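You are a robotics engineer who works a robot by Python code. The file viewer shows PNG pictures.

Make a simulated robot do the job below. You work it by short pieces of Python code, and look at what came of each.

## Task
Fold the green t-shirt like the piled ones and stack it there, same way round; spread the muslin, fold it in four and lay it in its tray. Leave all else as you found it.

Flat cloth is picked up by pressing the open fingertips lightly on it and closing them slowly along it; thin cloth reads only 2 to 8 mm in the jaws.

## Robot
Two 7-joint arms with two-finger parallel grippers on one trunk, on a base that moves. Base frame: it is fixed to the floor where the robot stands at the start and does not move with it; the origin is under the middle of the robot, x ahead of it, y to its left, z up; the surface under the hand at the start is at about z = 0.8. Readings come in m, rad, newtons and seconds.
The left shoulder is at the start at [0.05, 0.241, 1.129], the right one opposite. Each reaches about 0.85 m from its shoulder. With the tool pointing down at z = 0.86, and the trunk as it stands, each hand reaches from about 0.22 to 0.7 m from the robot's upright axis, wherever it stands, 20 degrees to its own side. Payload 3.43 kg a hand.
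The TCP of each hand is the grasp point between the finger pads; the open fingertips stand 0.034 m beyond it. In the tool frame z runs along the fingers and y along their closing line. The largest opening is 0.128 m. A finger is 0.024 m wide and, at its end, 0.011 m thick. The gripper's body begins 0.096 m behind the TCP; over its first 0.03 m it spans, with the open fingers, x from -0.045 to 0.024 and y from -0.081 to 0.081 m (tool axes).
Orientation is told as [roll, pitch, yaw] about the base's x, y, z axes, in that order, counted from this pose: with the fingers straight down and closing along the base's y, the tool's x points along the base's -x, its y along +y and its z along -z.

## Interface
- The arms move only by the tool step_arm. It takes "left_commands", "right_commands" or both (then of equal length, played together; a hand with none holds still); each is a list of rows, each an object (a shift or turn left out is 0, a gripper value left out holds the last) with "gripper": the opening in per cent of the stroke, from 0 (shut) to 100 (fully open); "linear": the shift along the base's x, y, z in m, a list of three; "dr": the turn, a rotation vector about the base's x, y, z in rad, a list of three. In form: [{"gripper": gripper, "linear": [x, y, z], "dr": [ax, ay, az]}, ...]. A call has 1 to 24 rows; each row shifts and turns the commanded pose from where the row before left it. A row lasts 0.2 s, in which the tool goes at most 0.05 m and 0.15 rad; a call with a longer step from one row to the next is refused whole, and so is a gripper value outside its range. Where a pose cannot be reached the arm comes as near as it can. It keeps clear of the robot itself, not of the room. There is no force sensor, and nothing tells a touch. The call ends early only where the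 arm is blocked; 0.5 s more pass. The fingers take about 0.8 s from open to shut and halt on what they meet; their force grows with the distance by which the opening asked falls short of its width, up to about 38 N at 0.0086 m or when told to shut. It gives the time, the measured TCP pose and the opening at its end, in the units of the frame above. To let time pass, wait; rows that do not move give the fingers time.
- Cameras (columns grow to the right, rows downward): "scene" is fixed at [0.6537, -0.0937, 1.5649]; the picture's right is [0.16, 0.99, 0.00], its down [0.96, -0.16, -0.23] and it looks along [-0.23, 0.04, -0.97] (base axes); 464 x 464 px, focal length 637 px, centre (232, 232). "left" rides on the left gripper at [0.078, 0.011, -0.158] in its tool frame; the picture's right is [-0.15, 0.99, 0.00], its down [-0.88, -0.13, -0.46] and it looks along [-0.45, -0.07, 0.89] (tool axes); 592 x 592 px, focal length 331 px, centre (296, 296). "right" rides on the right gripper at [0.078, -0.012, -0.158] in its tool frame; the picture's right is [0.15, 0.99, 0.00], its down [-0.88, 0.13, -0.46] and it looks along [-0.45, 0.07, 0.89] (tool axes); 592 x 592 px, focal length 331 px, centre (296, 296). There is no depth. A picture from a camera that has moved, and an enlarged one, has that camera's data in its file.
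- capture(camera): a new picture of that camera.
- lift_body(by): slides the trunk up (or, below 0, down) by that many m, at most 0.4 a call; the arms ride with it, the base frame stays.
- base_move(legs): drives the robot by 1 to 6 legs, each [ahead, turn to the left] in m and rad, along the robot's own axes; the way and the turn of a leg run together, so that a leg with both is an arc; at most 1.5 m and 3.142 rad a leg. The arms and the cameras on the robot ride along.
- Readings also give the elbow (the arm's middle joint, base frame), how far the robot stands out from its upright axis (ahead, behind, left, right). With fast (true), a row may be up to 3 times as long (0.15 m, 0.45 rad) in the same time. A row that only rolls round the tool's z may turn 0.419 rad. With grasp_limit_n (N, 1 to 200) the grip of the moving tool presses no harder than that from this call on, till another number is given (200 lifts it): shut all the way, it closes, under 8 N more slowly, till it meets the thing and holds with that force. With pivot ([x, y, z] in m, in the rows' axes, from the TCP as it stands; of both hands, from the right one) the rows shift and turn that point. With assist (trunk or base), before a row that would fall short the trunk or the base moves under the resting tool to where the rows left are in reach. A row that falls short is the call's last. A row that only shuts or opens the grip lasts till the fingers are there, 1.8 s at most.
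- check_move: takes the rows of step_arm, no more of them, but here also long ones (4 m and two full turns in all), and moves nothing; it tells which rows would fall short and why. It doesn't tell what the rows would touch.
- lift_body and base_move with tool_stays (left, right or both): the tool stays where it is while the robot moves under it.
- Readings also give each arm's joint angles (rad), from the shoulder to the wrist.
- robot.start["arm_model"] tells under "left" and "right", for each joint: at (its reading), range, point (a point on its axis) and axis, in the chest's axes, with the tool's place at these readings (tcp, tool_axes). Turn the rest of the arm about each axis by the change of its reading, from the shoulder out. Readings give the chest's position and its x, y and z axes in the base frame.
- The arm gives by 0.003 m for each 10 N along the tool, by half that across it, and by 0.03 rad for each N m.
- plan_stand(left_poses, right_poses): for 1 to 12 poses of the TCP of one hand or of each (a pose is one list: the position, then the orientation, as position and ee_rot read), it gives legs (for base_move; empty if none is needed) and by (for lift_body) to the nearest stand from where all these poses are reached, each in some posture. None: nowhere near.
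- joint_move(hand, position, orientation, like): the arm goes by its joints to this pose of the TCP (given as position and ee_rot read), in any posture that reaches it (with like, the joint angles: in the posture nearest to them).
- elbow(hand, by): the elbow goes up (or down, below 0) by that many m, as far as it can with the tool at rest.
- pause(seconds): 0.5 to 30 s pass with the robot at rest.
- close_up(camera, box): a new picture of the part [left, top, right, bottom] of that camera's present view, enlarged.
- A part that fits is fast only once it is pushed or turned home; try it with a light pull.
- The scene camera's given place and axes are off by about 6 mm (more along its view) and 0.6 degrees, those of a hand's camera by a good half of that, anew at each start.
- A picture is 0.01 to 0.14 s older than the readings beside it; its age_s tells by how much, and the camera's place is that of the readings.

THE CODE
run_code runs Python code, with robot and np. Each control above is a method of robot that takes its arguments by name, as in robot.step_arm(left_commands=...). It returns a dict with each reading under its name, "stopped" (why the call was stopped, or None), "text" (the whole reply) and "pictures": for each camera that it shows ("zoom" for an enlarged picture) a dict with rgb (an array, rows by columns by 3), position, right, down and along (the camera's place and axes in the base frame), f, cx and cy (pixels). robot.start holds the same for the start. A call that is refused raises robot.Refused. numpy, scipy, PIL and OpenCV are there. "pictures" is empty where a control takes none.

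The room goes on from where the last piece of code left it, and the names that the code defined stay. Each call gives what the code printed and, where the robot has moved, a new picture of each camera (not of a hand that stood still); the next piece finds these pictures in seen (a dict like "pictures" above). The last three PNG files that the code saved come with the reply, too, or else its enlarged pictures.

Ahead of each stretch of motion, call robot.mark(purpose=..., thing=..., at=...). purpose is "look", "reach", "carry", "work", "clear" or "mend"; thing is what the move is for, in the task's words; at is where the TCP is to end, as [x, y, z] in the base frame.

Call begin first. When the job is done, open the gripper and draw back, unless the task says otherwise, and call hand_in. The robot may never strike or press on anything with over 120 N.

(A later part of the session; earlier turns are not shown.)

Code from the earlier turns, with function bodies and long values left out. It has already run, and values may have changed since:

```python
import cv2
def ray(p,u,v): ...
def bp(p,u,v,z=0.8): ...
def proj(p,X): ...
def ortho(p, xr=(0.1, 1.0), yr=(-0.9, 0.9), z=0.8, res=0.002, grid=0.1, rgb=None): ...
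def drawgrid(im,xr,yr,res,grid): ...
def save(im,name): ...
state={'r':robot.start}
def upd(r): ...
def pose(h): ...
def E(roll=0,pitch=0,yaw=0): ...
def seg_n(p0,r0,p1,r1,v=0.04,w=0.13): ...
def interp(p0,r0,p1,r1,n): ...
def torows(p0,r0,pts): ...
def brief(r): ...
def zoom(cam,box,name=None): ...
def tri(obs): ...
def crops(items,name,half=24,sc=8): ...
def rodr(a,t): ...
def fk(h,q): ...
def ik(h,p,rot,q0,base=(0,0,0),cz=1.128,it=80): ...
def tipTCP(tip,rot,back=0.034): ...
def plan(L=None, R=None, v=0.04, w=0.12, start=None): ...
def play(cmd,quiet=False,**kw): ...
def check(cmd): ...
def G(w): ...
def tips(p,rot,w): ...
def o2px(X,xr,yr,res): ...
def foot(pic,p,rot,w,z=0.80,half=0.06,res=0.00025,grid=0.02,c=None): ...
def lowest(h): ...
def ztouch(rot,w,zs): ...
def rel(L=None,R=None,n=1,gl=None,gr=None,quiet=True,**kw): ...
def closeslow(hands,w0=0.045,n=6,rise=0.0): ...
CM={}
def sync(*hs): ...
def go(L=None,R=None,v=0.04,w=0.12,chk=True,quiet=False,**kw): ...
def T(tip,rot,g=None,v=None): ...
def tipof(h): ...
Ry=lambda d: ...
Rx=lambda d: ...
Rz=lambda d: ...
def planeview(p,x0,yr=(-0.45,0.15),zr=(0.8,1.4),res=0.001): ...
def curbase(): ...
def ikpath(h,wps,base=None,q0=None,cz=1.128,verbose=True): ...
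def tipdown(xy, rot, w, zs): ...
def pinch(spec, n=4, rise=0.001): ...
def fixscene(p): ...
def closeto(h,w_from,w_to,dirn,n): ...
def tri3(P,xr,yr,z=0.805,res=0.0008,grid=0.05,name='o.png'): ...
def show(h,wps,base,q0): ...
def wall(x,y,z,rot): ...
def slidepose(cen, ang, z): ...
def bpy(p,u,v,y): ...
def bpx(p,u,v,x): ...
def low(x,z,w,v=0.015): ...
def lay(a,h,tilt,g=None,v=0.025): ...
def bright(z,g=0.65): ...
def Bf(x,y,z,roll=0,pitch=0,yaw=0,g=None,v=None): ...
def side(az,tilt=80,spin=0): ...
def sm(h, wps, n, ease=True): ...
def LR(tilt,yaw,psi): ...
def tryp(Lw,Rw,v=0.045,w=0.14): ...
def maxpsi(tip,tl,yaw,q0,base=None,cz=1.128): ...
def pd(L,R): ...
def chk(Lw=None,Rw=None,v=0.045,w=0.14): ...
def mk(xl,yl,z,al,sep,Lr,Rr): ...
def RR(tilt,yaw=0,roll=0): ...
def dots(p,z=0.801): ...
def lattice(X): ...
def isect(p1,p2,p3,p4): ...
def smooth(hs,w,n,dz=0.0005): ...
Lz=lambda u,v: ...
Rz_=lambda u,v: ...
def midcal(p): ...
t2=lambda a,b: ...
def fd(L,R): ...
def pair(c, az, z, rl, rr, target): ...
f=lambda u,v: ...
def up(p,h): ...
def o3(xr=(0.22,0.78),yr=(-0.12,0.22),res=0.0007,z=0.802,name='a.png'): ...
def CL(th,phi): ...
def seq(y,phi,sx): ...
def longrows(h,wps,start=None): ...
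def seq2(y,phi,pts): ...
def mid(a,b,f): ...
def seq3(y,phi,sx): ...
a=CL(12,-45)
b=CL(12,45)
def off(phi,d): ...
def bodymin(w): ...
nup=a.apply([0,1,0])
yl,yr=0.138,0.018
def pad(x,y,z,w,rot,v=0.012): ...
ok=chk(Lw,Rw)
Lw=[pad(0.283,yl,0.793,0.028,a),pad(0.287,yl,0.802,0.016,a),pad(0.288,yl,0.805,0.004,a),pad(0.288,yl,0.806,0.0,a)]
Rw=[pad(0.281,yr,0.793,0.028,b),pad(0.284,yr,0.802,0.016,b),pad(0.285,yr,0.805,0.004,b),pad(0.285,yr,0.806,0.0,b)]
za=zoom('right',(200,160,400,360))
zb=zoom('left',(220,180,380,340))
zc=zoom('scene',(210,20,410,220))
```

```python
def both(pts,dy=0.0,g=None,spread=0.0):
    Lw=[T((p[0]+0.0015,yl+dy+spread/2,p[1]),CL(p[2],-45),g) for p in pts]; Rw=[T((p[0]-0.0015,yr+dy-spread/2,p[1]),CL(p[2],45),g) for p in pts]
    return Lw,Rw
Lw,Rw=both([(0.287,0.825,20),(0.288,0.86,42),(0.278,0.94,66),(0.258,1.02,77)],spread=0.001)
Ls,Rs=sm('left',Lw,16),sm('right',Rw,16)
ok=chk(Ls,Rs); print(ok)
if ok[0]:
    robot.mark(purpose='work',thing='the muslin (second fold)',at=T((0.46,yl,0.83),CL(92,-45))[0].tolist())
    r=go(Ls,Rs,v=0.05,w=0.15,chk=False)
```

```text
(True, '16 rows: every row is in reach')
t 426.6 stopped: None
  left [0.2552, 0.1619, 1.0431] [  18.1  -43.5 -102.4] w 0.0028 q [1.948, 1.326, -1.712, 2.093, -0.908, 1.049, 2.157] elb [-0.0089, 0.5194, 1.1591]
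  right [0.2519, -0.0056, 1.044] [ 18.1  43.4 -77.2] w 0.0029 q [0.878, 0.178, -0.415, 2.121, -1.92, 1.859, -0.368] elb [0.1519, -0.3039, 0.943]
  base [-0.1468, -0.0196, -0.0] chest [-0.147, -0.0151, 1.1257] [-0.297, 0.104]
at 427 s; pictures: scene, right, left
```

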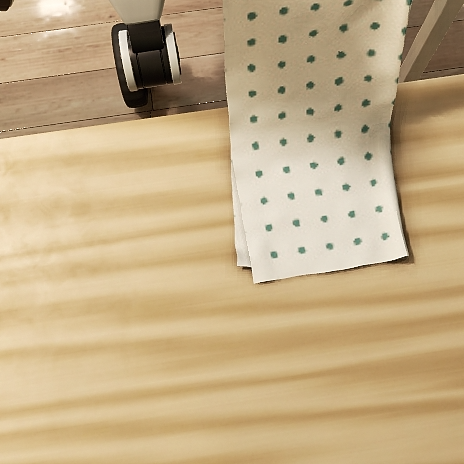

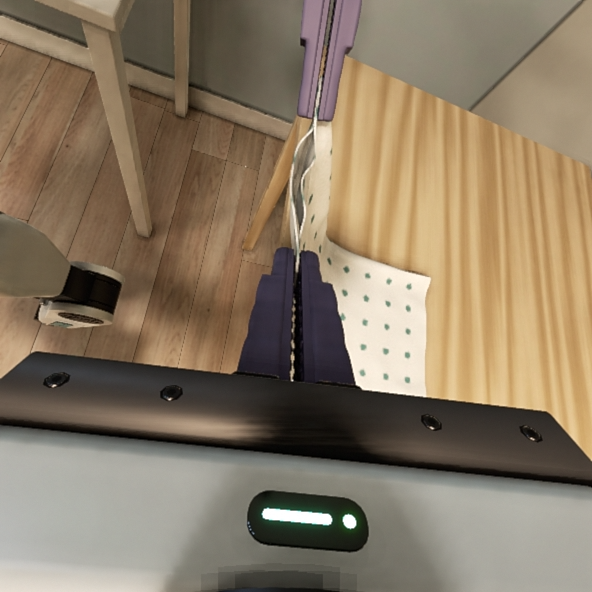

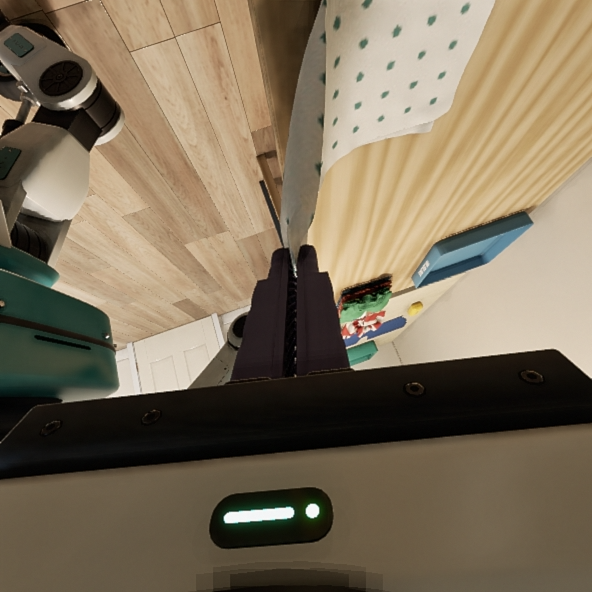

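```python
P=dict(seen); pr=P['right']; pl=P['left']; S=fixscene(P['scene'])
print('far',[np.round(bp(S,u,v,0.802),3) for u,v in((253,283),(237,265),(408,256))])
print('R cam',np.round(bp(pr,430,276,0.802),3))
zc=zoom('scene',(150,0,450,300)); save(bright(zc,0.9),'b.png')
zb=zoom('left',(230,0,510,280)); za=zoom('right',(220,100,520,400)); save(np.hstack([bright(za,0.8),bright(zb,0.8)]),'a.png')
```

```text
far [array([ 0.53 , -0.045,  0.802]), array([ 0.505, -0.061,  0.802]), array([0.528, 0.147, 0.802])]
R cam [0.543 0.151 0.802]
at 427 s; pictures: b.png, a.png
```

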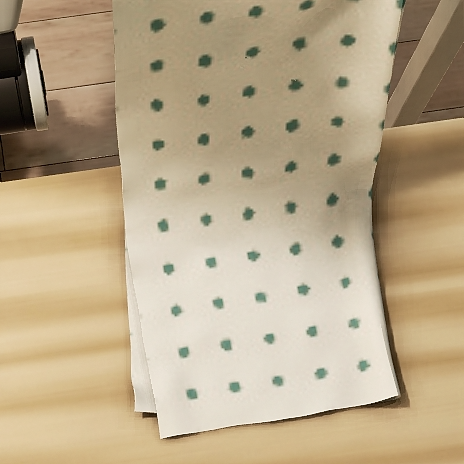

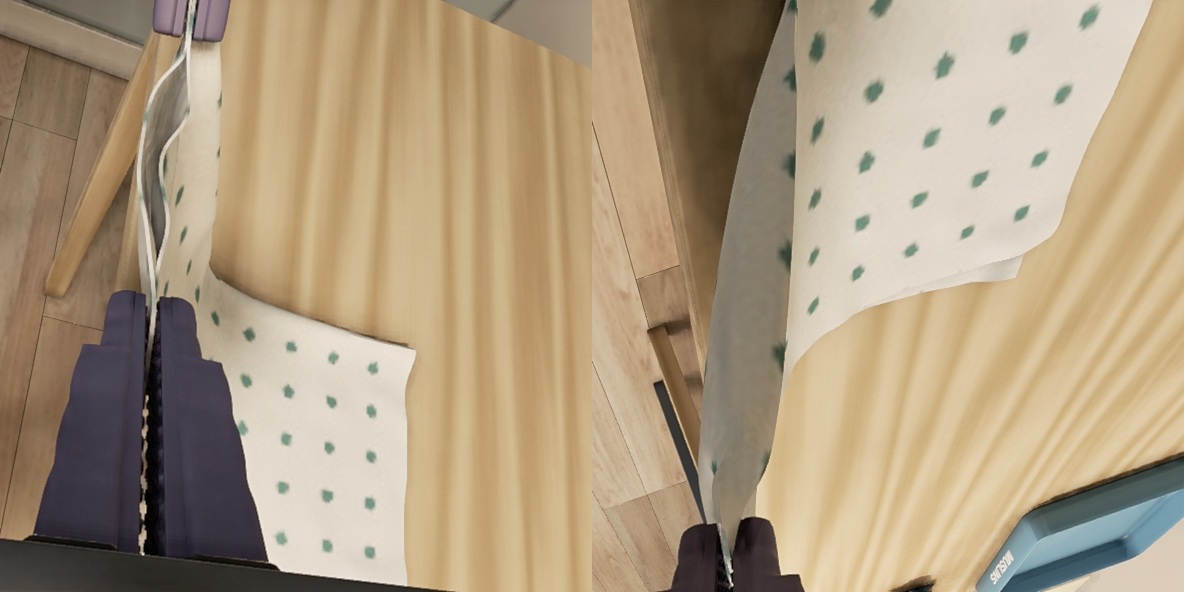

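```python
Lw,Rw=both([(0.247,1.056,82)],spread=0.001)
L2,R2=both([(0.258,1.015,87),(0.30,0.972,90),(0.37,0.915,92),(0.45,0.83,94)],spread=0.001)
print(chk(Lw+L2,Rw+R2))
for th in(100,106): 
    L3,R3=both([(0.45,0.83,th),(0.475,0.835,th)],spread=0.001); print(th,chk(Lw+L2[:-1]+L3,Rw+R2[:-1]+R3))
r=go(sm('left',Lw,4),sm('right',Rw,4),chk=False)
```

```text
(True, '10 rows: every row is in reach')
100 (False, '11 rows: left hand would fall short: row 11 (row 11: the arm is stretched; short by 0.014 m and 0.0 rad; no clear posture reaches the last pose from h')
106 (False, '11 rows: left hand would fall short: row 10, 11 (row 10: the arm is stretched; short by 0.008 m and 0.017 rad; no clear posture reaches the last pose')
t 428.0 stopped: None
  left [0.2453, 0.1625, 1.0803] [ 11.4 -44.7 -98.1] w 0.0028 q [2.011, 1.288, -1.669, 2.026, -0.81, 1.178, 2.231] elb [-0.0029, 0.5181, 1.1704]
  right [0.2426, -0.0057, 1.0803] [ 11.   44.5 -82.1] w 0.0029 q [1.072, 0.284, -0.508, 2.054, -1.702, 1.763, -0.204] elb [0.1746, -0.3338, 0.9986]
  base [-0.1468, -0.0196, -0.0] chest [-0.1469, -0.0152, 1.1263] [-0.297, 0.104]
at 428 s; pictures: scene, right, left
```

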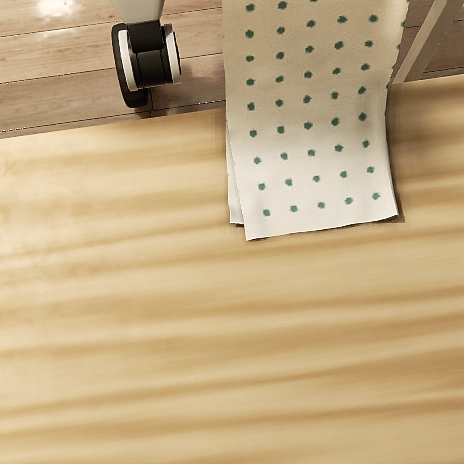

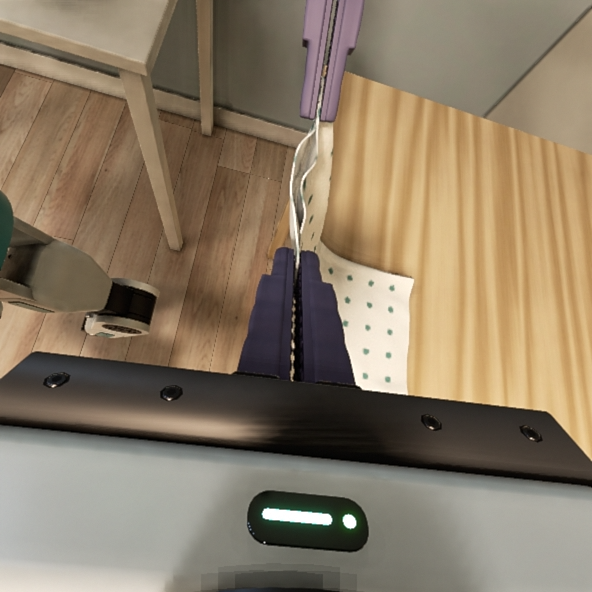

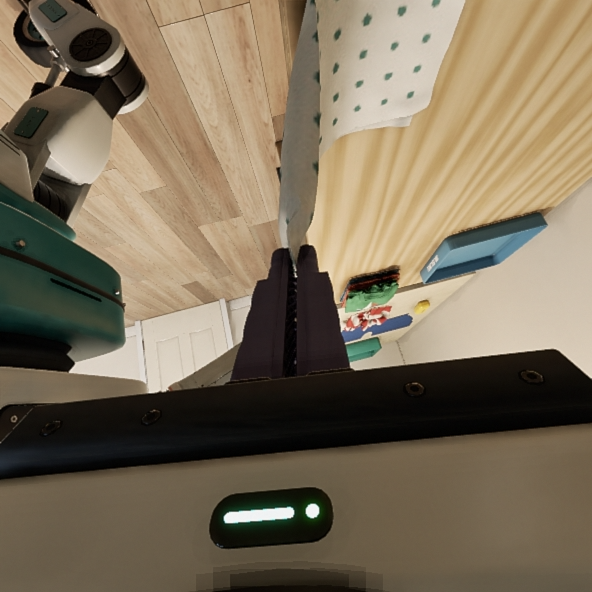

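```python
P=dict(seen); pr=P['right']; pl=P['left']; S=fixscene(P['scene'])
print('far',[np.round(bp(S,u,v,0.802),3) for u,v in((246,240),(229,222),(398,214))])
print('R cam',np.round(bp(pr,413,277,0.802),3), tri([(pr,413,277),(S,398,214)]))
print('L cam',np.round(bp(pl,408,125,0.802),3),np.round(bp(pl,428,107,0.802),3))
L2,R2=both([(0.258,1.015,87),(0.30,0.972,90),(0.37,0.915,92),(0.45,0.83,92)],spread=0.001)
for th in(86,90,94): 
    L3,R3=both([(0.45,0.83,th),(0.475,0.835,th)],spread=0.001); print(th,chk(L2[:-1]+L3,R2[:-1]+R3))
```

```text
far [array([ 0.476, -0.045,  0.802]), array([ 0.45 , -0.062,  0.802]), array([0.474, 0.147, 0.802])]
R cam [0.488 0.151 0.802] (array([0.4775, 0.1421, 0.8189]), [[0.0, 0.5], [0.6, -0.3]])
L cam [ 0.458 -0.068  0.802] [ 0.481 -0.045  0.802]
86 (True, '10 rows: every row is in reach')
90 (True, '10 rows: every row is in reach')
94 (True, '10 rows: every row is in reach')
at 428 s; pictures: scene
```

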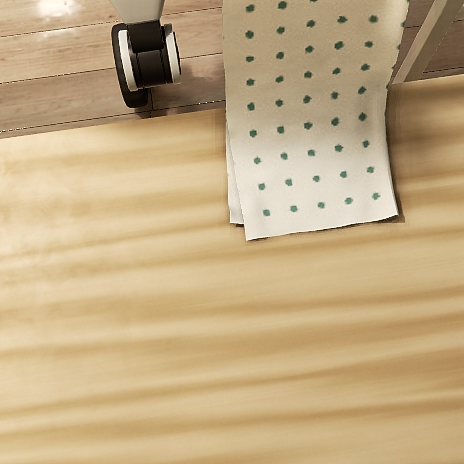

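```python
def both2(pts):
    Lw=[];Rw=[]
    for x,z,th,f in pts:
        q=Rz(-5*f); c=np.array([x,0.078-0.022*f,z]); h=q.apply([0.0015,0.0605,0])
        Lw.append(T(c+h,q*CL(th,-45))); Rw.append(T(c-h,q*CL(th,45)))
    return Lw,Rw
Lw,Rw=both2([(0.268,1.017,87,0.1),(0.32,0.973,90,0.45),(0.382,0.915,92,0.85),(0.42,0.86,93,1.0)])
L3,R3=both2([(0.44,0.828,93,1),(0.465,0.835,93,1)])
Ls,Rs=sm('left',Lw,14),sm('right',Rw,14)
ok=chk(Ls+L3,Rs+R3); print(ok)
if ok[0]: r=go(Ls,Rs,v=0.05,w=0.15,chk=False)
```

```text
(True, '16 rows: every row is in reach')
t 432.3 stopped: None
  left [0.4293, 0.14, 0.8832] [ -4.3 -44.7 -91.9] w 0.0028 q [1.511, 0.6, -1.742, 0.944, -0.686, 1.293, 1.648] elb [0.1679, 0.3839, 1.1094]
  right [0.412, -0.0286, 0.8854] [ -4.1  44.9 -97.7] w 0.0025 q [0.929, 0.278, -0.646, 1.29, -1.785, 1.464, -0.834] elb [0.1533, -0.3319, 0.9592]
  base [-0.1468, -0.0196, -0.0] chest [-0.147, -0.0152, 1.1264] [-0.297, 0.104]
at 432 s; pictures: scene, right, left
```

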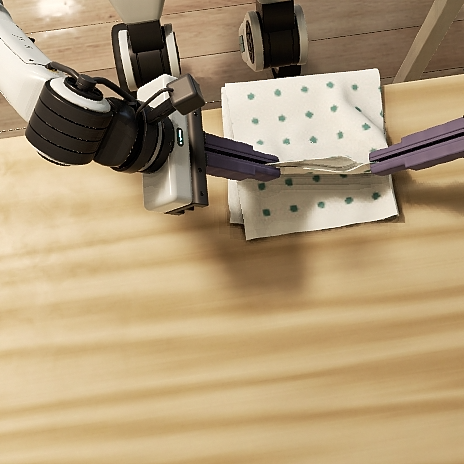

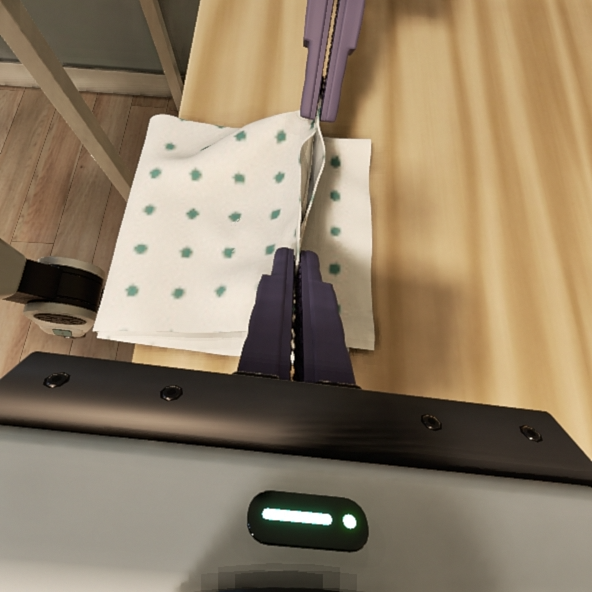

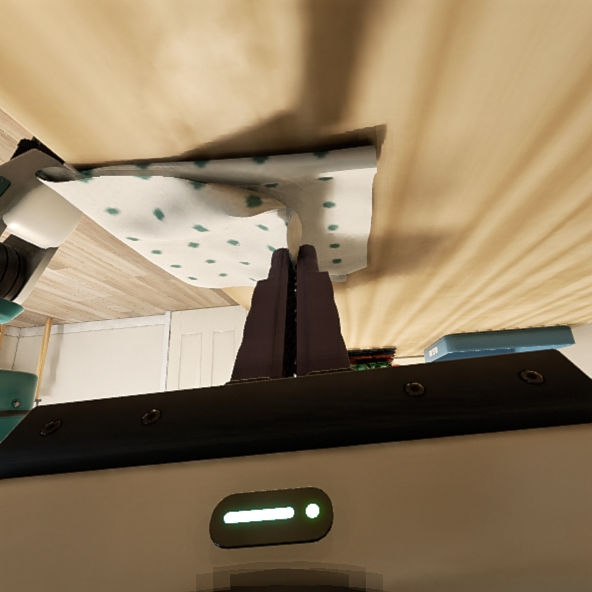

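```python
P=dict(seen); pr=P['right']; pl=P['left']; S=fixscene(P['scene'])
print('fold corners',tri([(pr,153,115),(S,378,69)]),tri([(pr,95,330),(S,226,83)]))
print('far',[np.round(bp(S,u,v,0.802),3) for u,v in((246,240),(229,222),(398,214))])
zc=zoom('scene',(200,50,420,270)); save(bright(zc,1.1),'b.png')
zb=zoom('left',(20,60,400,440)); za=zoom('right',(80,80,400,400)); save(np.hstack([bright(za,1.1),bright(zb,0.9)]),'a.png')
```

```text
fold corners (array([0.2804, 0.1616, 0.8098]), [[0.6, 0.2], [-0.1, -0.4]]) (array([ 0.2651, -0.036 ,  0.8034]), [[0.8, -0.2], [-0.2, -0.4]])
far [array([ 0.476, -0.045,  0.802]), array([ 0.45 , -0.062,  0.802]), array([0.474, 0.147, 0.802])]
at 432 s; pictures: b.png, a.png
```

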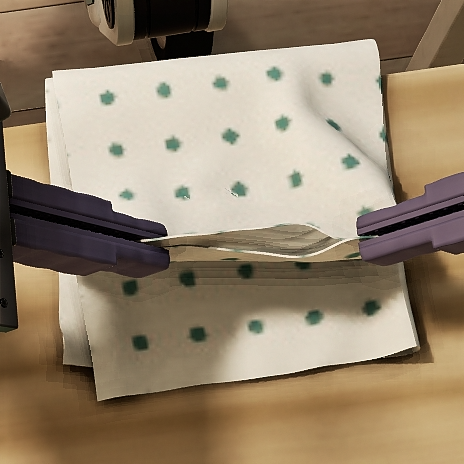

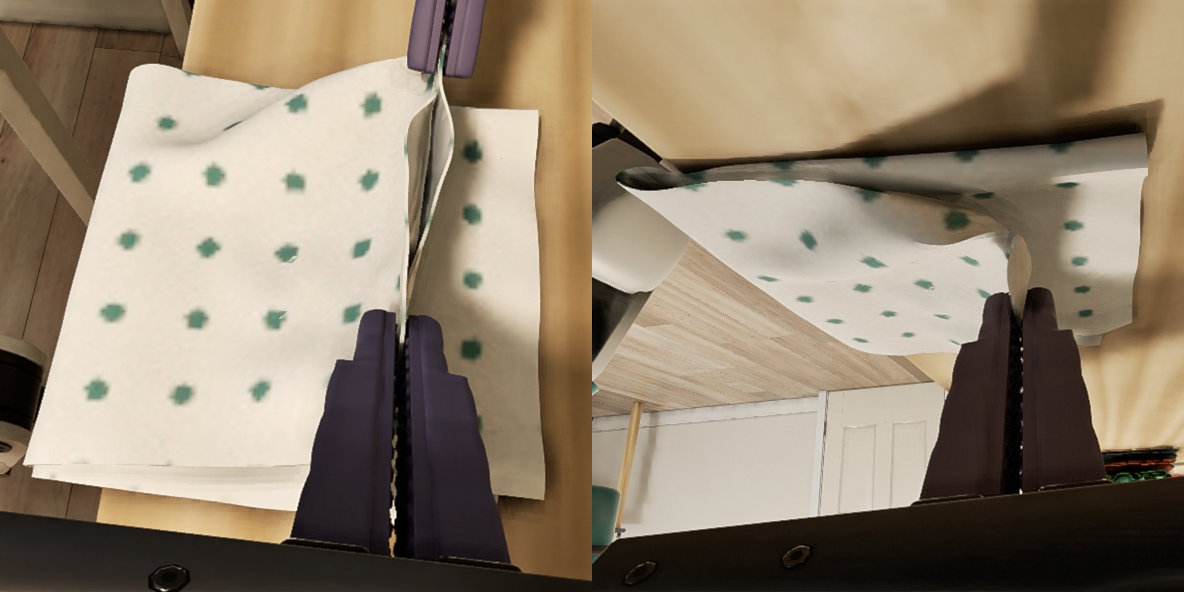

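```python
L3,R3=both2([(0.434,0.838,93,1),(0.445,0.824,93,1),(0.458,0.823,93,1),(0.474,0.826,92,1),(0.476,0.85,90,1),(0.44,0.885,80,1)])
gs=[None,None,G(0.018),G(0.026),G(0.03),G(0.03)]; vs=[0.03,0.02,0.008,0.01,0.025,0.035]
# draw the hands a little apart as they lift, so that the fingers slip off the corners
dys=[0,0,0,0.002,0.012,0.025]
L3=[(w[0]+[0,d,0],w[1],g,v) for w,g,v,d in zip(L3,gs,vs,dys)]; R3=[(w[0]-[0,d,0],w[1],g,v) for w,g,v,d in zip(R3,gs,vs,dys)]
ok=chk(L3,R3); print(ok)
if ok[0]:
    r=go(L3[:2],R3[:2],chk=False,quiet=True)
    robot.mark(purpose='clear',thing='the muslin (let go of the second fold)',at=L3[-1][0].tolist())
    r=go(L3[2:],R3[2:],chk=False)
```

```text
(False, '10 rows: left hand would fall short: row 6 (row 6: the arm is stretched; short by 0.006 m and 0.0 rad; another posture of the arm reaches the last pos')
at 432 s; pictures: scene
```

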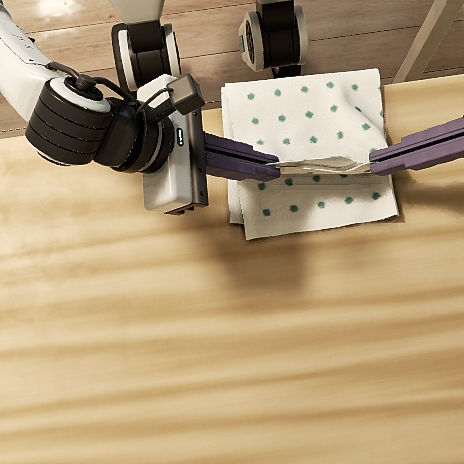

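```python
L3,R3=both2([(0.434,0.838,93,1),(0.445,0.824,92,1),(0.458,0.823,91,1),(0.473,0.827,88,1),(0.474,0.85,86,1),(0.44,0.885,78,1)])
L3=[(w[0]+[0,d,0],w[1],g,v) for w,g,v,d in zip(L3,gs,vs,dys)]; R3=[(w[0]-[0,d,0],w[1],g,v) for w,g,v,d in zip(R3,gs,vs,dys)]
ok=chk(L3,R3); print(ok)
if ok[0]:
    r=go(L3[:2],R3[:2],chk=False,quiet=True)
    robot.mark(purpose='clear',thing='the muslin (let go of the second fold)',at=L3[-1][0].tolist())
    r=go(L3[2:],R3[2:],chk=False)
```

```text
(True, '10 rows: every row is in reach')
t 435.6 stopped: None
  left [0.4449, 0.1642, 0.9112] [  16.4  -43.8 -106.5] w 0.0297 q [1.539, 0.756, -1.696, 1.131, -0.745, 1.122, 1.529] elb [0.1422, 0.4224, 1.1153]
  right [0.426, -0.0533, 0.9097] [ 16.6  43.9 -83.4] w 0.03 q [0.892, 0.375, -0.63, 1.471, -1.862, 1.361, -0.906] elb [0.142, -0.3595, 0.9568]
  base [-0.1468, -0.0196, -0.0] chest [-0.147, -0.0152, 1.1264] [-0.297, 0.104]
at 436 s; pictures: scene, right, left
```

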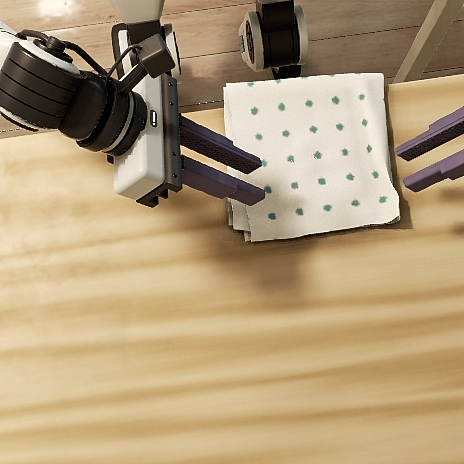

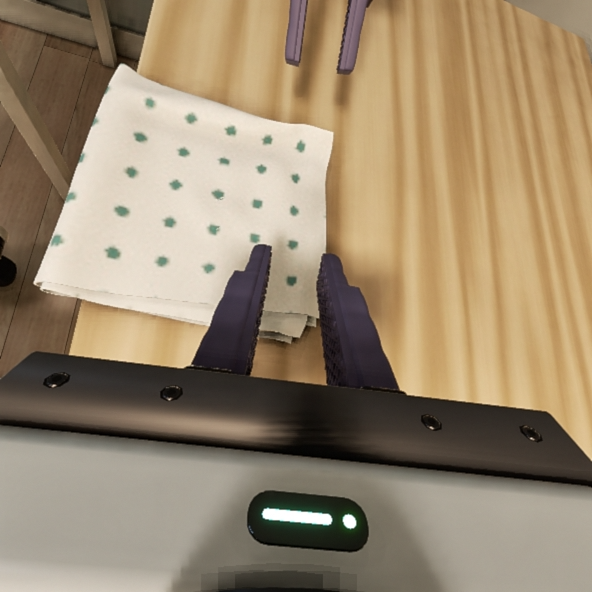

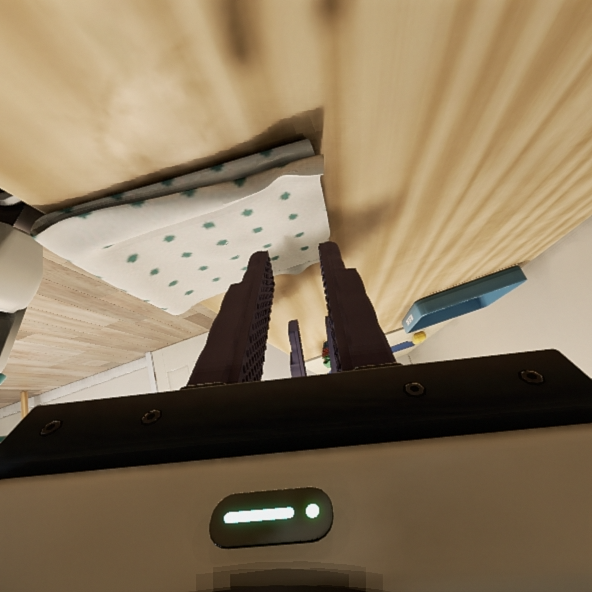

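```python
P=dict(seen); pr=P['right']; pl=P['left']; S=fixscene(P['scene'])
print('fold2 corners',tri([(pr,120,64),(S,384,73)]),tri([(pr,35,283),(S,227,83)]))
print('far fold corner top',tri([(pr,333,131),(pl,323,155)]))
zc=zoom('scene',(200,50,420,270)); save(bright(zc,1.1),'b.png')
zb=zoom('left',(20,60,360,400)); za=zoom('right',(20,40,360,380)); save(np.hstack([bright(za,1.1),bright(zb,0.9)]),'a.png')
save(np.hstack([ortho(p,(0.22,0.54),(-0.11,0.21),0.806,0.0006,0.05) for p in (S,pr)]),'c.png')
```

```text
fold2 corners (array([0.2902, 0.1662, 0.8153]), [[0.2, 0.2], [0.0, -0.2]]) (array([ 0.2666, -0.0346,  0.8058]), [[0.7, 0.4], [0.1, -0.4]])
far fold corner top (array([0.4872, 0.1483, 0.8231]), [[0.2, 0.0], [-0.3, -0.0]])
at 436 s; pictures: b.png, a.png, c.png
```

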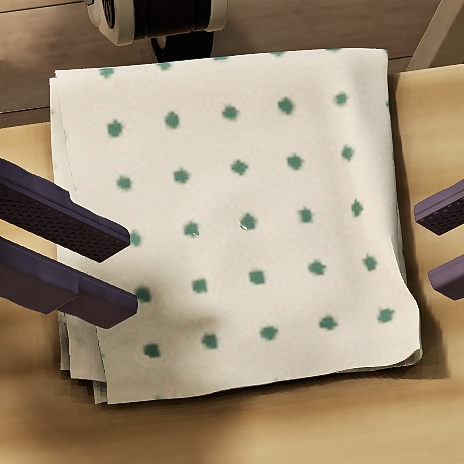

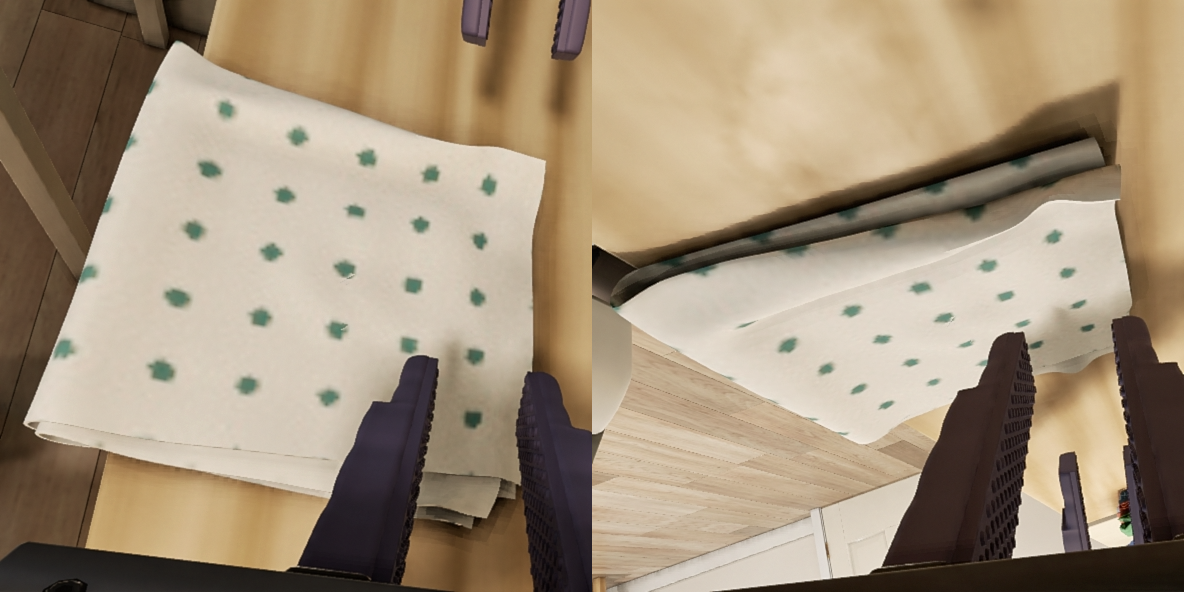

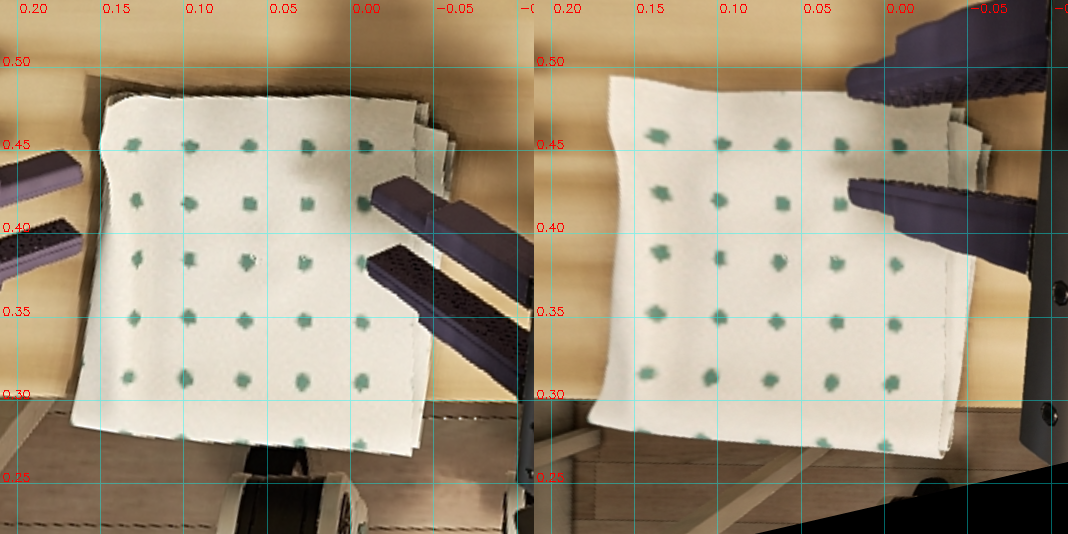

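```python
yl,yr=0.128,0.003
Lw=[T((0.37,0.15,0.885),CL(56,-45),G(0.03)),T((0.31,0.15,0.875),CL(28,-45),G(0.03)),T((0.255,yl+0.02,0.855),a,G(0.04)),T((0.252,yl+0.02,0.808),a,G(0.07),0.025)]
Rw=[T((0.36,-0.025,0.885),CL(56,45),G(0.03)),T((0.305,-0.02,0.875),CL(28,45),G(0.03)),T((0.246,yr-0.018,0.855),b,G(0.04)),T((0.246,yr-0.018,0.803),b,G(0.07),0.025)]
ok=chk(Lw,Rw); print(ok)
for h,W in(('left',Lw),('right',Rw)): print(h,[bodymin(w) for w in sm(h,W,12,False)])
```

```text
(True, '12 rows: every row is in reach')
left [np.float64(0.917), np.float64(0.912), np.float64(0.907), np.float64(0.9), np.float64(0.891), np.float64(0.935), np.float64(0.932), np.float64(0.928), None, None, None, None]
right [np.float64(0.916), np.float64(0.906), np.float64(0.977), np.float64(0.98), np.float64(0.981), np.float64(0.98), np.float64(0.978), np.float64(0.975), None, None, None, None]
at 436 s; pictures: scene
```

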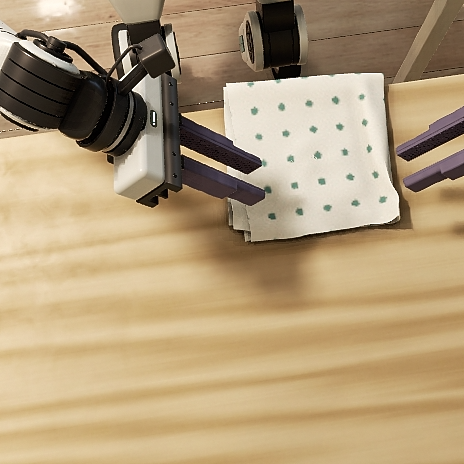

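```python
robot.mark(purpose='reach',thing='the folded muslin (its folded edge)',at=T((0.30,yl,0.815),a)[0].tolist())
r=go(Lw,Rw,v=0.035,chk=False)
za=zoom('right',(190,80,430,320)); zb=zoom('left',(230,160,390,320)); 
save(np.hstack([bright(za,0.7),bright(zb,0.7)]),'a.png')
```

```text
t 439.9 stopped: None
  left [0.2265, 0.1722, 0.8137] [  81.4   -8.5 -134.1] w 0.0697 q [-0.593, 0.841, -0.099, 2.091, -0.658, 0.349, -0.215] elb [-0.1982, 0.4561, 0.9443]
  right [0.2218, -0.0388, 0.8089] [ 81.1   8.3 -45.6] w 0.07 q [-0.307, 0.538, -0.593, 2.143, -2.623, 0.161, -1.707] elb [-0.16, -0.4053, 0.862]
  base [-0.1468, -0.0196, -0.0] chest [-0.147, -0.0152, 1.1264] [-0.297, 0.104]
at 440 s; pictures: scene, right, left, a.png
```

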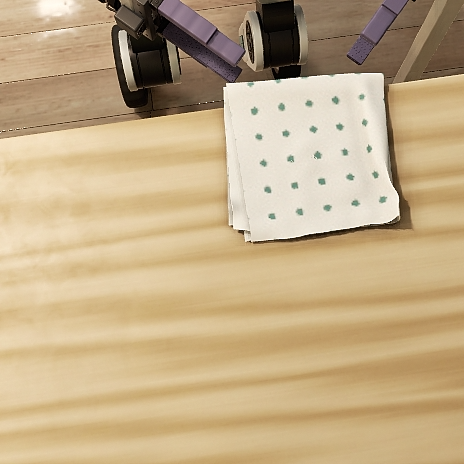

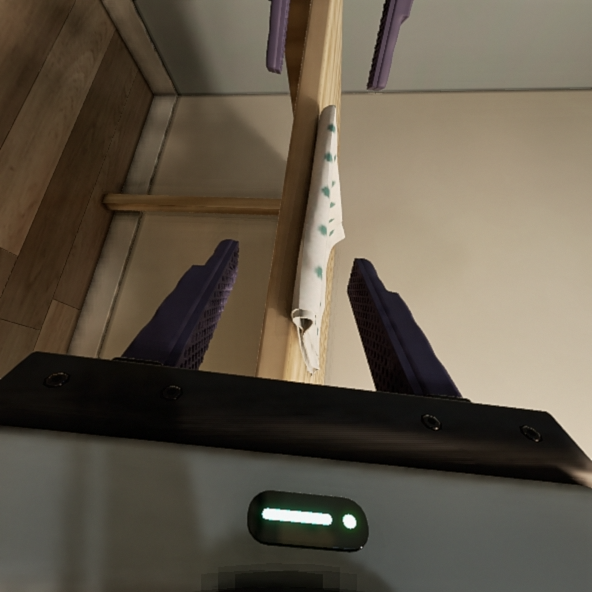

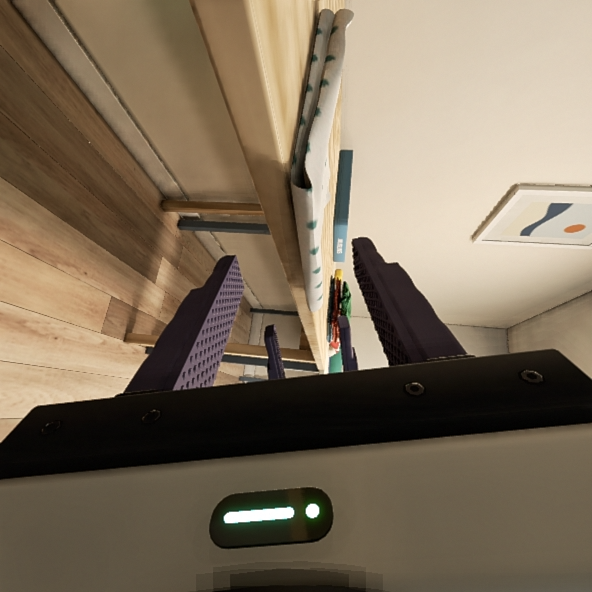

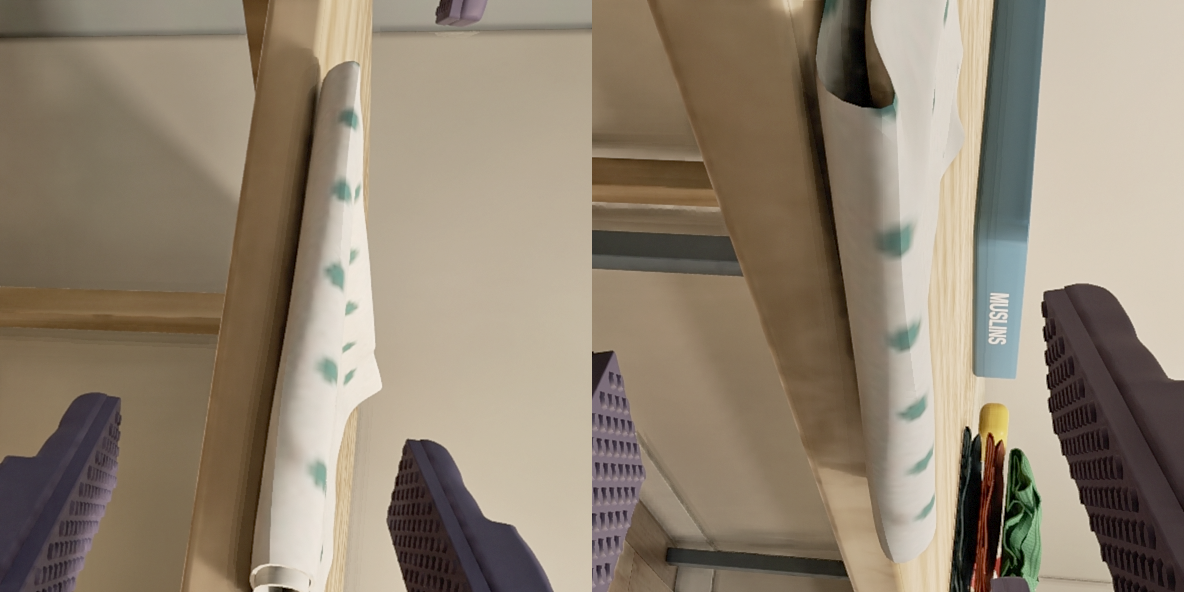

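```python
P=dict(seen); pr=P['right']; pl=P['left']; S=fixscene(P['scene'])
def camat(h,pos,eul):
    p0,r0=pose(h); c=P[h]; q=E(*eul)*r0.inv(); d=dict(c)
    d['position']=np.array(pos)+q.apply(np.array(c['position'])-p0)
    for k in('right','down','along'): d[k]=q.apply(c[k])
    return d
c1=camat('right',[0.2519,-0.0056,1.044],[18.1,43.4,-77.2]); c2=camat('right',[0.2426,-0.0057,1.0803],[11,44.5,-82.1])
f1=bp(c1,143,236,0); f2=bp(c2,176,249,0); print('side table foot',f1,f2,' other',bp(c1,182,116,0))
print('top corner',tri([(c1,123,8),(c2,150,68)]), bpy(c1,123,8,f1[1]-0.03), bpy(c2,150,68,f1[1]-0.03))
print('table legs seen from left cam',[np.round(bp(pl,u,v,0),3) for u,v in((163,206),(180,225),(125,338),(146,351))])
print('table leg seen from right cam',np.round(bp(pr,104,202,0),3), np.round(bp(c1,247,248,0),3))
print('wheels',[np.round(bp(S,u,v,z),3) for u,v,z in((135,108,0.07),(113,30,0.07),(180,85,0.1),(285,80,0.07),(308,50,0.1),(245,60,0.1))])
print(state['r']['stands out'])
print('tube',tri([(pr,295,310),(pl,312,311)]), [bpx(za,u,v,x) for u,v,x in((252,570,0.273),(275,400,0.28),(305,170,0.29))])
```

```text
side table foot [-0.02469379  0.45290592  0.        ] [-0.02066418  0.45808775  0.        ]  other [-0.00374642  1.01750665  0.        ]
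top corner (array([0.0914, 0.2456, 0.9599]), [[-1.7, -0.8], [1.4, 0.4]]) [0.03  0.423 0.82 ] [0.023 0.423 0.798]
table legs seen from left cam [array([ 0.946, -0.92 ,  0.   ]), array([ 0.949, -1.099,  0.   ]), array([ 0.324, -0.894,  0.   ]), array([ 0.297, -1.064,  0.   ])]
table leg seen from right cam [0.955 0.495 0.   ] [0.349 0.502 0.   ]
wheels [array([-0.068, -0.222,  0.07 ]), array([-0.296, -0.251,  0.07 ]), array([-0.098, -0.101,  0.1  ]), array([-0.083,  0.166,  0.07 ]), array([-0.141,  0.234,  0.1  ]), array([-0.139,  0.071,  0.1  ])]
[0.415, 0.28, 0.544, 0.461]
tube (array([ 0.2696, -0.0364,  0.8035]), [[3.0, 0.5], [-1.7, 0.1]]) [array([ 0.273, -0.036,  0.799]), array([0.28 , 0.02 , 0.799]), array([0.29 , 0.117, 0.799])]
at 440 s; pictures: none, as the robot has not moved
```

```python
cands=[]
def visit(n,v,depth=0):
    if isinstance(v,dict):
        if 'rgb' in v and 'along' in v:
            X=np.array([-0.2,0.62,0.85]); d=(X-np.array(v['position']))@np.array(v['along'])
            if d>0:
                uv=proj(v,X)
                if 0<uv[0]<v['rgb'].shape[1] and 0<uv[1]<v['rgb'].shape[0]: cands.append((n,v,uv))
        elif depth<2:
            for k,x in v.items(): visit(n+'/'+str(k),x,depth+1)
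for n,v in list(globals().items()): visit(n,v)
visit('start',robot.start)
print([(n,np.round(uv)) for n,v,uv in cands])
if cands:
    ims=[]
    for n,v,uv in cands[:3]:
        im=np.ascontiguousarray(cv2.resize(v['rgb'],(592,592))); cv2.circle(im,(int(uv[0]),int(uv[1])),5,(255,0,0),2); ims.append(im)
    save(np.hstack(ims),'a.png')
```

```text
[]
at 440 s; pictures: none, as the robot has not moved
```

```python
cands=[]
def visit(n,v,depth=0):
    if isinstance(v,dict):
        if 'rgb' in v and 'along' in v:
            X=np.array([0.0,0.52,0.8]); d=(X-np.array(v['position']))@np.array(v['along'])
            if d>0:
                uv=proj(v,X)
                if 0<uv[0]<v['rgb'].shape[1] and 0<uv[1]<v['rgb'].shape[0]: cands.append((n,v,uv))
        elif depth<2:
            for k,x in v.items(): visit(n+'/'+str(k),x,depth+1)
for n,v in list(globals().items()): visit(n,v)
visit('start',robot.start)
print([(n,np.round(uv)) for n,v,uv in cands])
cands=[c for c in cands if c[0] not in('c1','c2','v')]
if cands:
    ims=[]
    for n,v,uv in cands[:3]:
        im=np.ascontiguousarray(cv2.resize(v['rgb'],(592,592))); cv2.circle(im,(int(uv[0]),int(uv[1])),5,(255,0,0),2); ims.append(im)
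    save(np.hstack(ims),'a.png')
_=ikpath('left',[T((0.30,yl,0.815),a),T((0.32,yl,0.86),CL(30,-45)),T((0.36,yl,0.95),CL(50,-45)),T((0.38,yl,1.14),CL(60,-45))])
```

```text
[('c2', array([149.,  20.]))]
  left [0.28 0.15 0.82] err 0.000 [-0.31  0.89 -0.32  2.03 -0.69  0.24 -0.11] elb [-0.14  0.46  0.93] wr [0.11 0.32 0.85]
  left [0.3  0.15 0.87] err 0.000 [ 0.77  1.35 -1.36  2.17 -0.38 -0.03  0.3 ] elb [-0.03  0.52  1.07] wr [0.15 0.32 0.96]
  left [0.34 0.15 0.97] err 0.000 [ 2.3   1.1  -2.57  2.06 -0.56  0.25  1.29] elb [0.03 0.5  1.22] wr [0.24 0.32 1.1 ]
  left [0.37 0.15 1.16] err 0.000 [ 2.6   0.9  -2.4   1.71 -0.41  0.84  1.66] elb [0.02 0.46 1.29] wr [0.28 0.32 1.31]
at 440 s; pictures: none, as the robot has not moved
```

```python
yl,yr=0.113,0.002
Lw=[pad(0.270,yl+0.012,0.784,0.062,a,0.02),pad(0.287,yl,0.787,0.058,a),pad(0.2875,yl,0.803,0.045,a,0.01),pad(0.289,yl,0.815,0.036,a,0.01),pad(0.300,yl-0.003,0.816,0.034,a,0.008)]
Rw=[pad(0.264,yr-0.01,0.783,0.06,b,0.02),pad(0.282,yr,0.787,0.055,b),pad(0.2825,yr,0.805,0.043,b,0.01),pad(0.283,yr,0.816,0.036,b,0.01),pad(0.289,yr+0.002,0.816,0.034,b,0.008)]
ok=chk(Lw,Rw); print(ok)
if ok[0]:
    r=go(Lw,Rw,chk=False)
    za=zoom('right',(200,60,460,320)); zb=zoom('left',(220,160,380,320)); 
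    save(np.hstack([bright(za,0.7),bright(zb,0.7)]),'a.png')
    zc=zoom('scene',(200,40,420,260)); save(bright(zc,1.0),'b.png')
    for h in('left','right'): print(h,np.round(tipof(h),4),np.round(CM[h][0]-pose(h)[0],4))
```

```text
(True, '9 rows: every row is in reach')
t 442.5 stopped: None
  left [0.2802, 0.1337, 0.8379] [  81.4   -8.6 -134.1] w 0.0341 q [-0.216, 0.949, -0.426, 2.091, -0.686, 0.126, -0.054] elb [-0.1185, 0.4707, 0.9413]
  right [0.2685, -0.0204, 0.8394] [ 81.2   8.4 -45.6] w 0.0339 q [-0.182, 0.394, -0.538, 2.131, -2.524, 0.363, -1.798] elb [-0.1304, -0.3637, 0.8374]
  base [-0.1468, -0.0196, -0.0] chest [-0.147, -0.0152, 1.1261] [-0.297, 0.104]
left [0.3038 0.1097 0.8329] [-0.0002  0.0003 -0.0003]
right [0.292  0.0036 0.8342] [ 0.0005  0.0004 -0.0018]
at 443 s; pictures: scene, right, left, a.png, b.png
```

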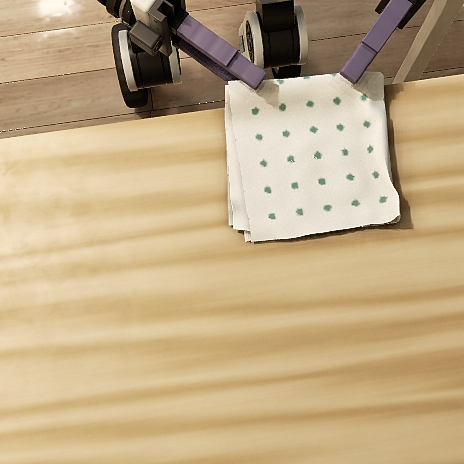

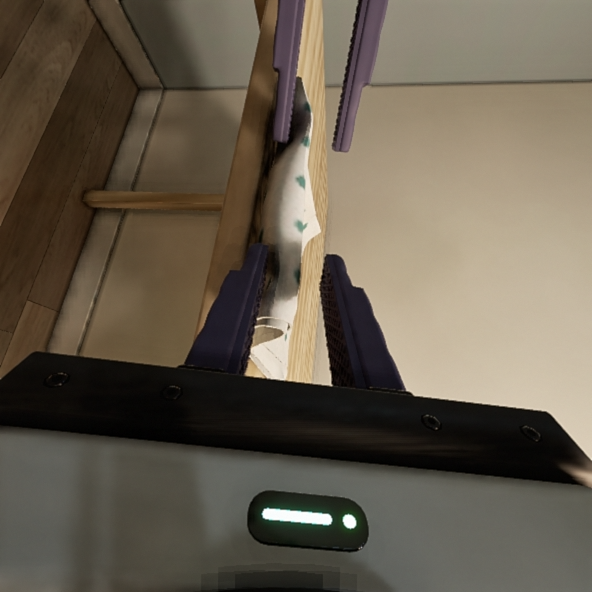

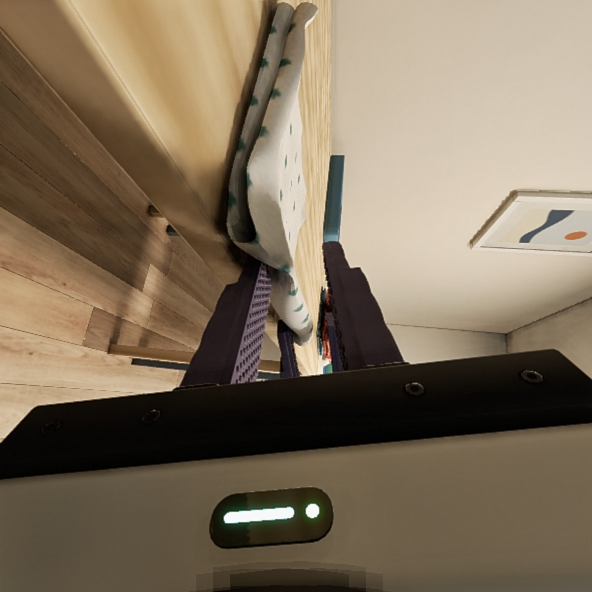

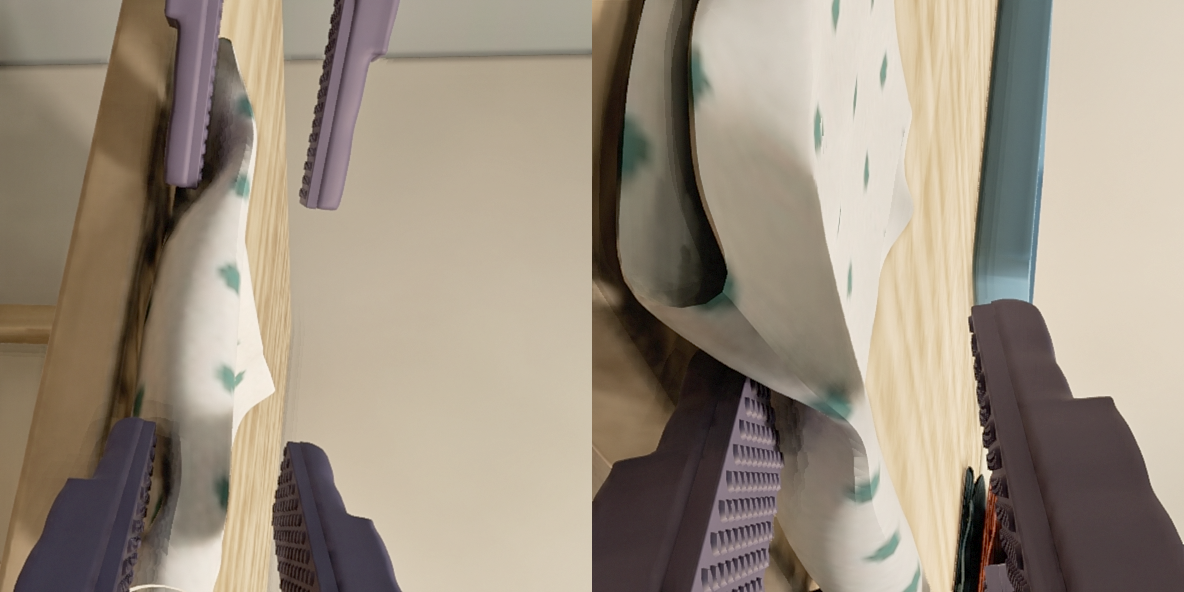

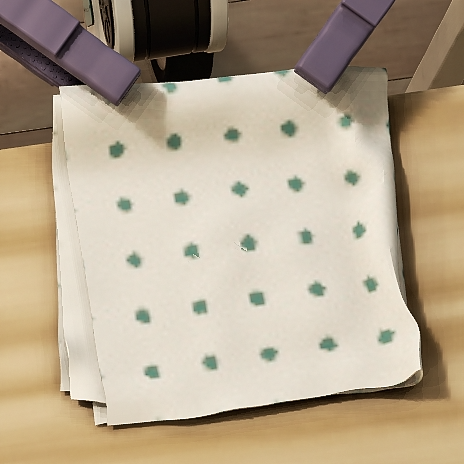

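```python
rows=lambda:[dict(gripper=G(0.022),linear=[0.001,0,0]),dict(gripper=G(0.012),linear=[0.001,0,-0.003]),dict(gripper=G(0.003),linear=[0.001,0,-0.004]),dict(gripper=0.0),dict(gripper=0.0)]
r=play({'left_commands':rows(),'right_commands':rows()})
for h in('left','right'): CM[h]=(CM[h][0]+[0.003,0,-0.007],CM[h][1])
za=zoom('right',(200,100,420,320)); zb=zoom('left',(220,160,380,320)); 
save(np.hstack([bright(za,0.7),bright(zb,0.7)]),'a.png')
zc=zoom('scene',(200,40,420,260)); save(bright(zc,1.0),'b.png')
for h in('left','right'): print(h,np.round(tipof(h),4))
```

```text
t 449.2 stopped: None
  left [0.2838, 0.1335, 0.8315] [  81.4   -8.6 -134.3] w 0.0049 q [-0.211, 0.927, -0.428, 2.065, -0.689, 0.145, -0.066] elb [-0.1192, 0.469, 0.936]
  right [0.2724, -0.0217, 0.8306] [ 81.2   8.7 -45.6] w 0.0048 q [-0.166, 0.405, -0.55, 2.1, -2.506, 0.335, -1.803] elb [-0.1282, -0.3729, 0.8371]
  base [-0.1468, -0.0196, -0.0] chest [-0.147, -0.0152, 1.1261] [-0.297, 0.104]
left [0.3073 0.1095 0.8264]
right [0.2959 0.0024 0.8255]
at 449 s; pictures: scene, right, left, a.png, b.png
```

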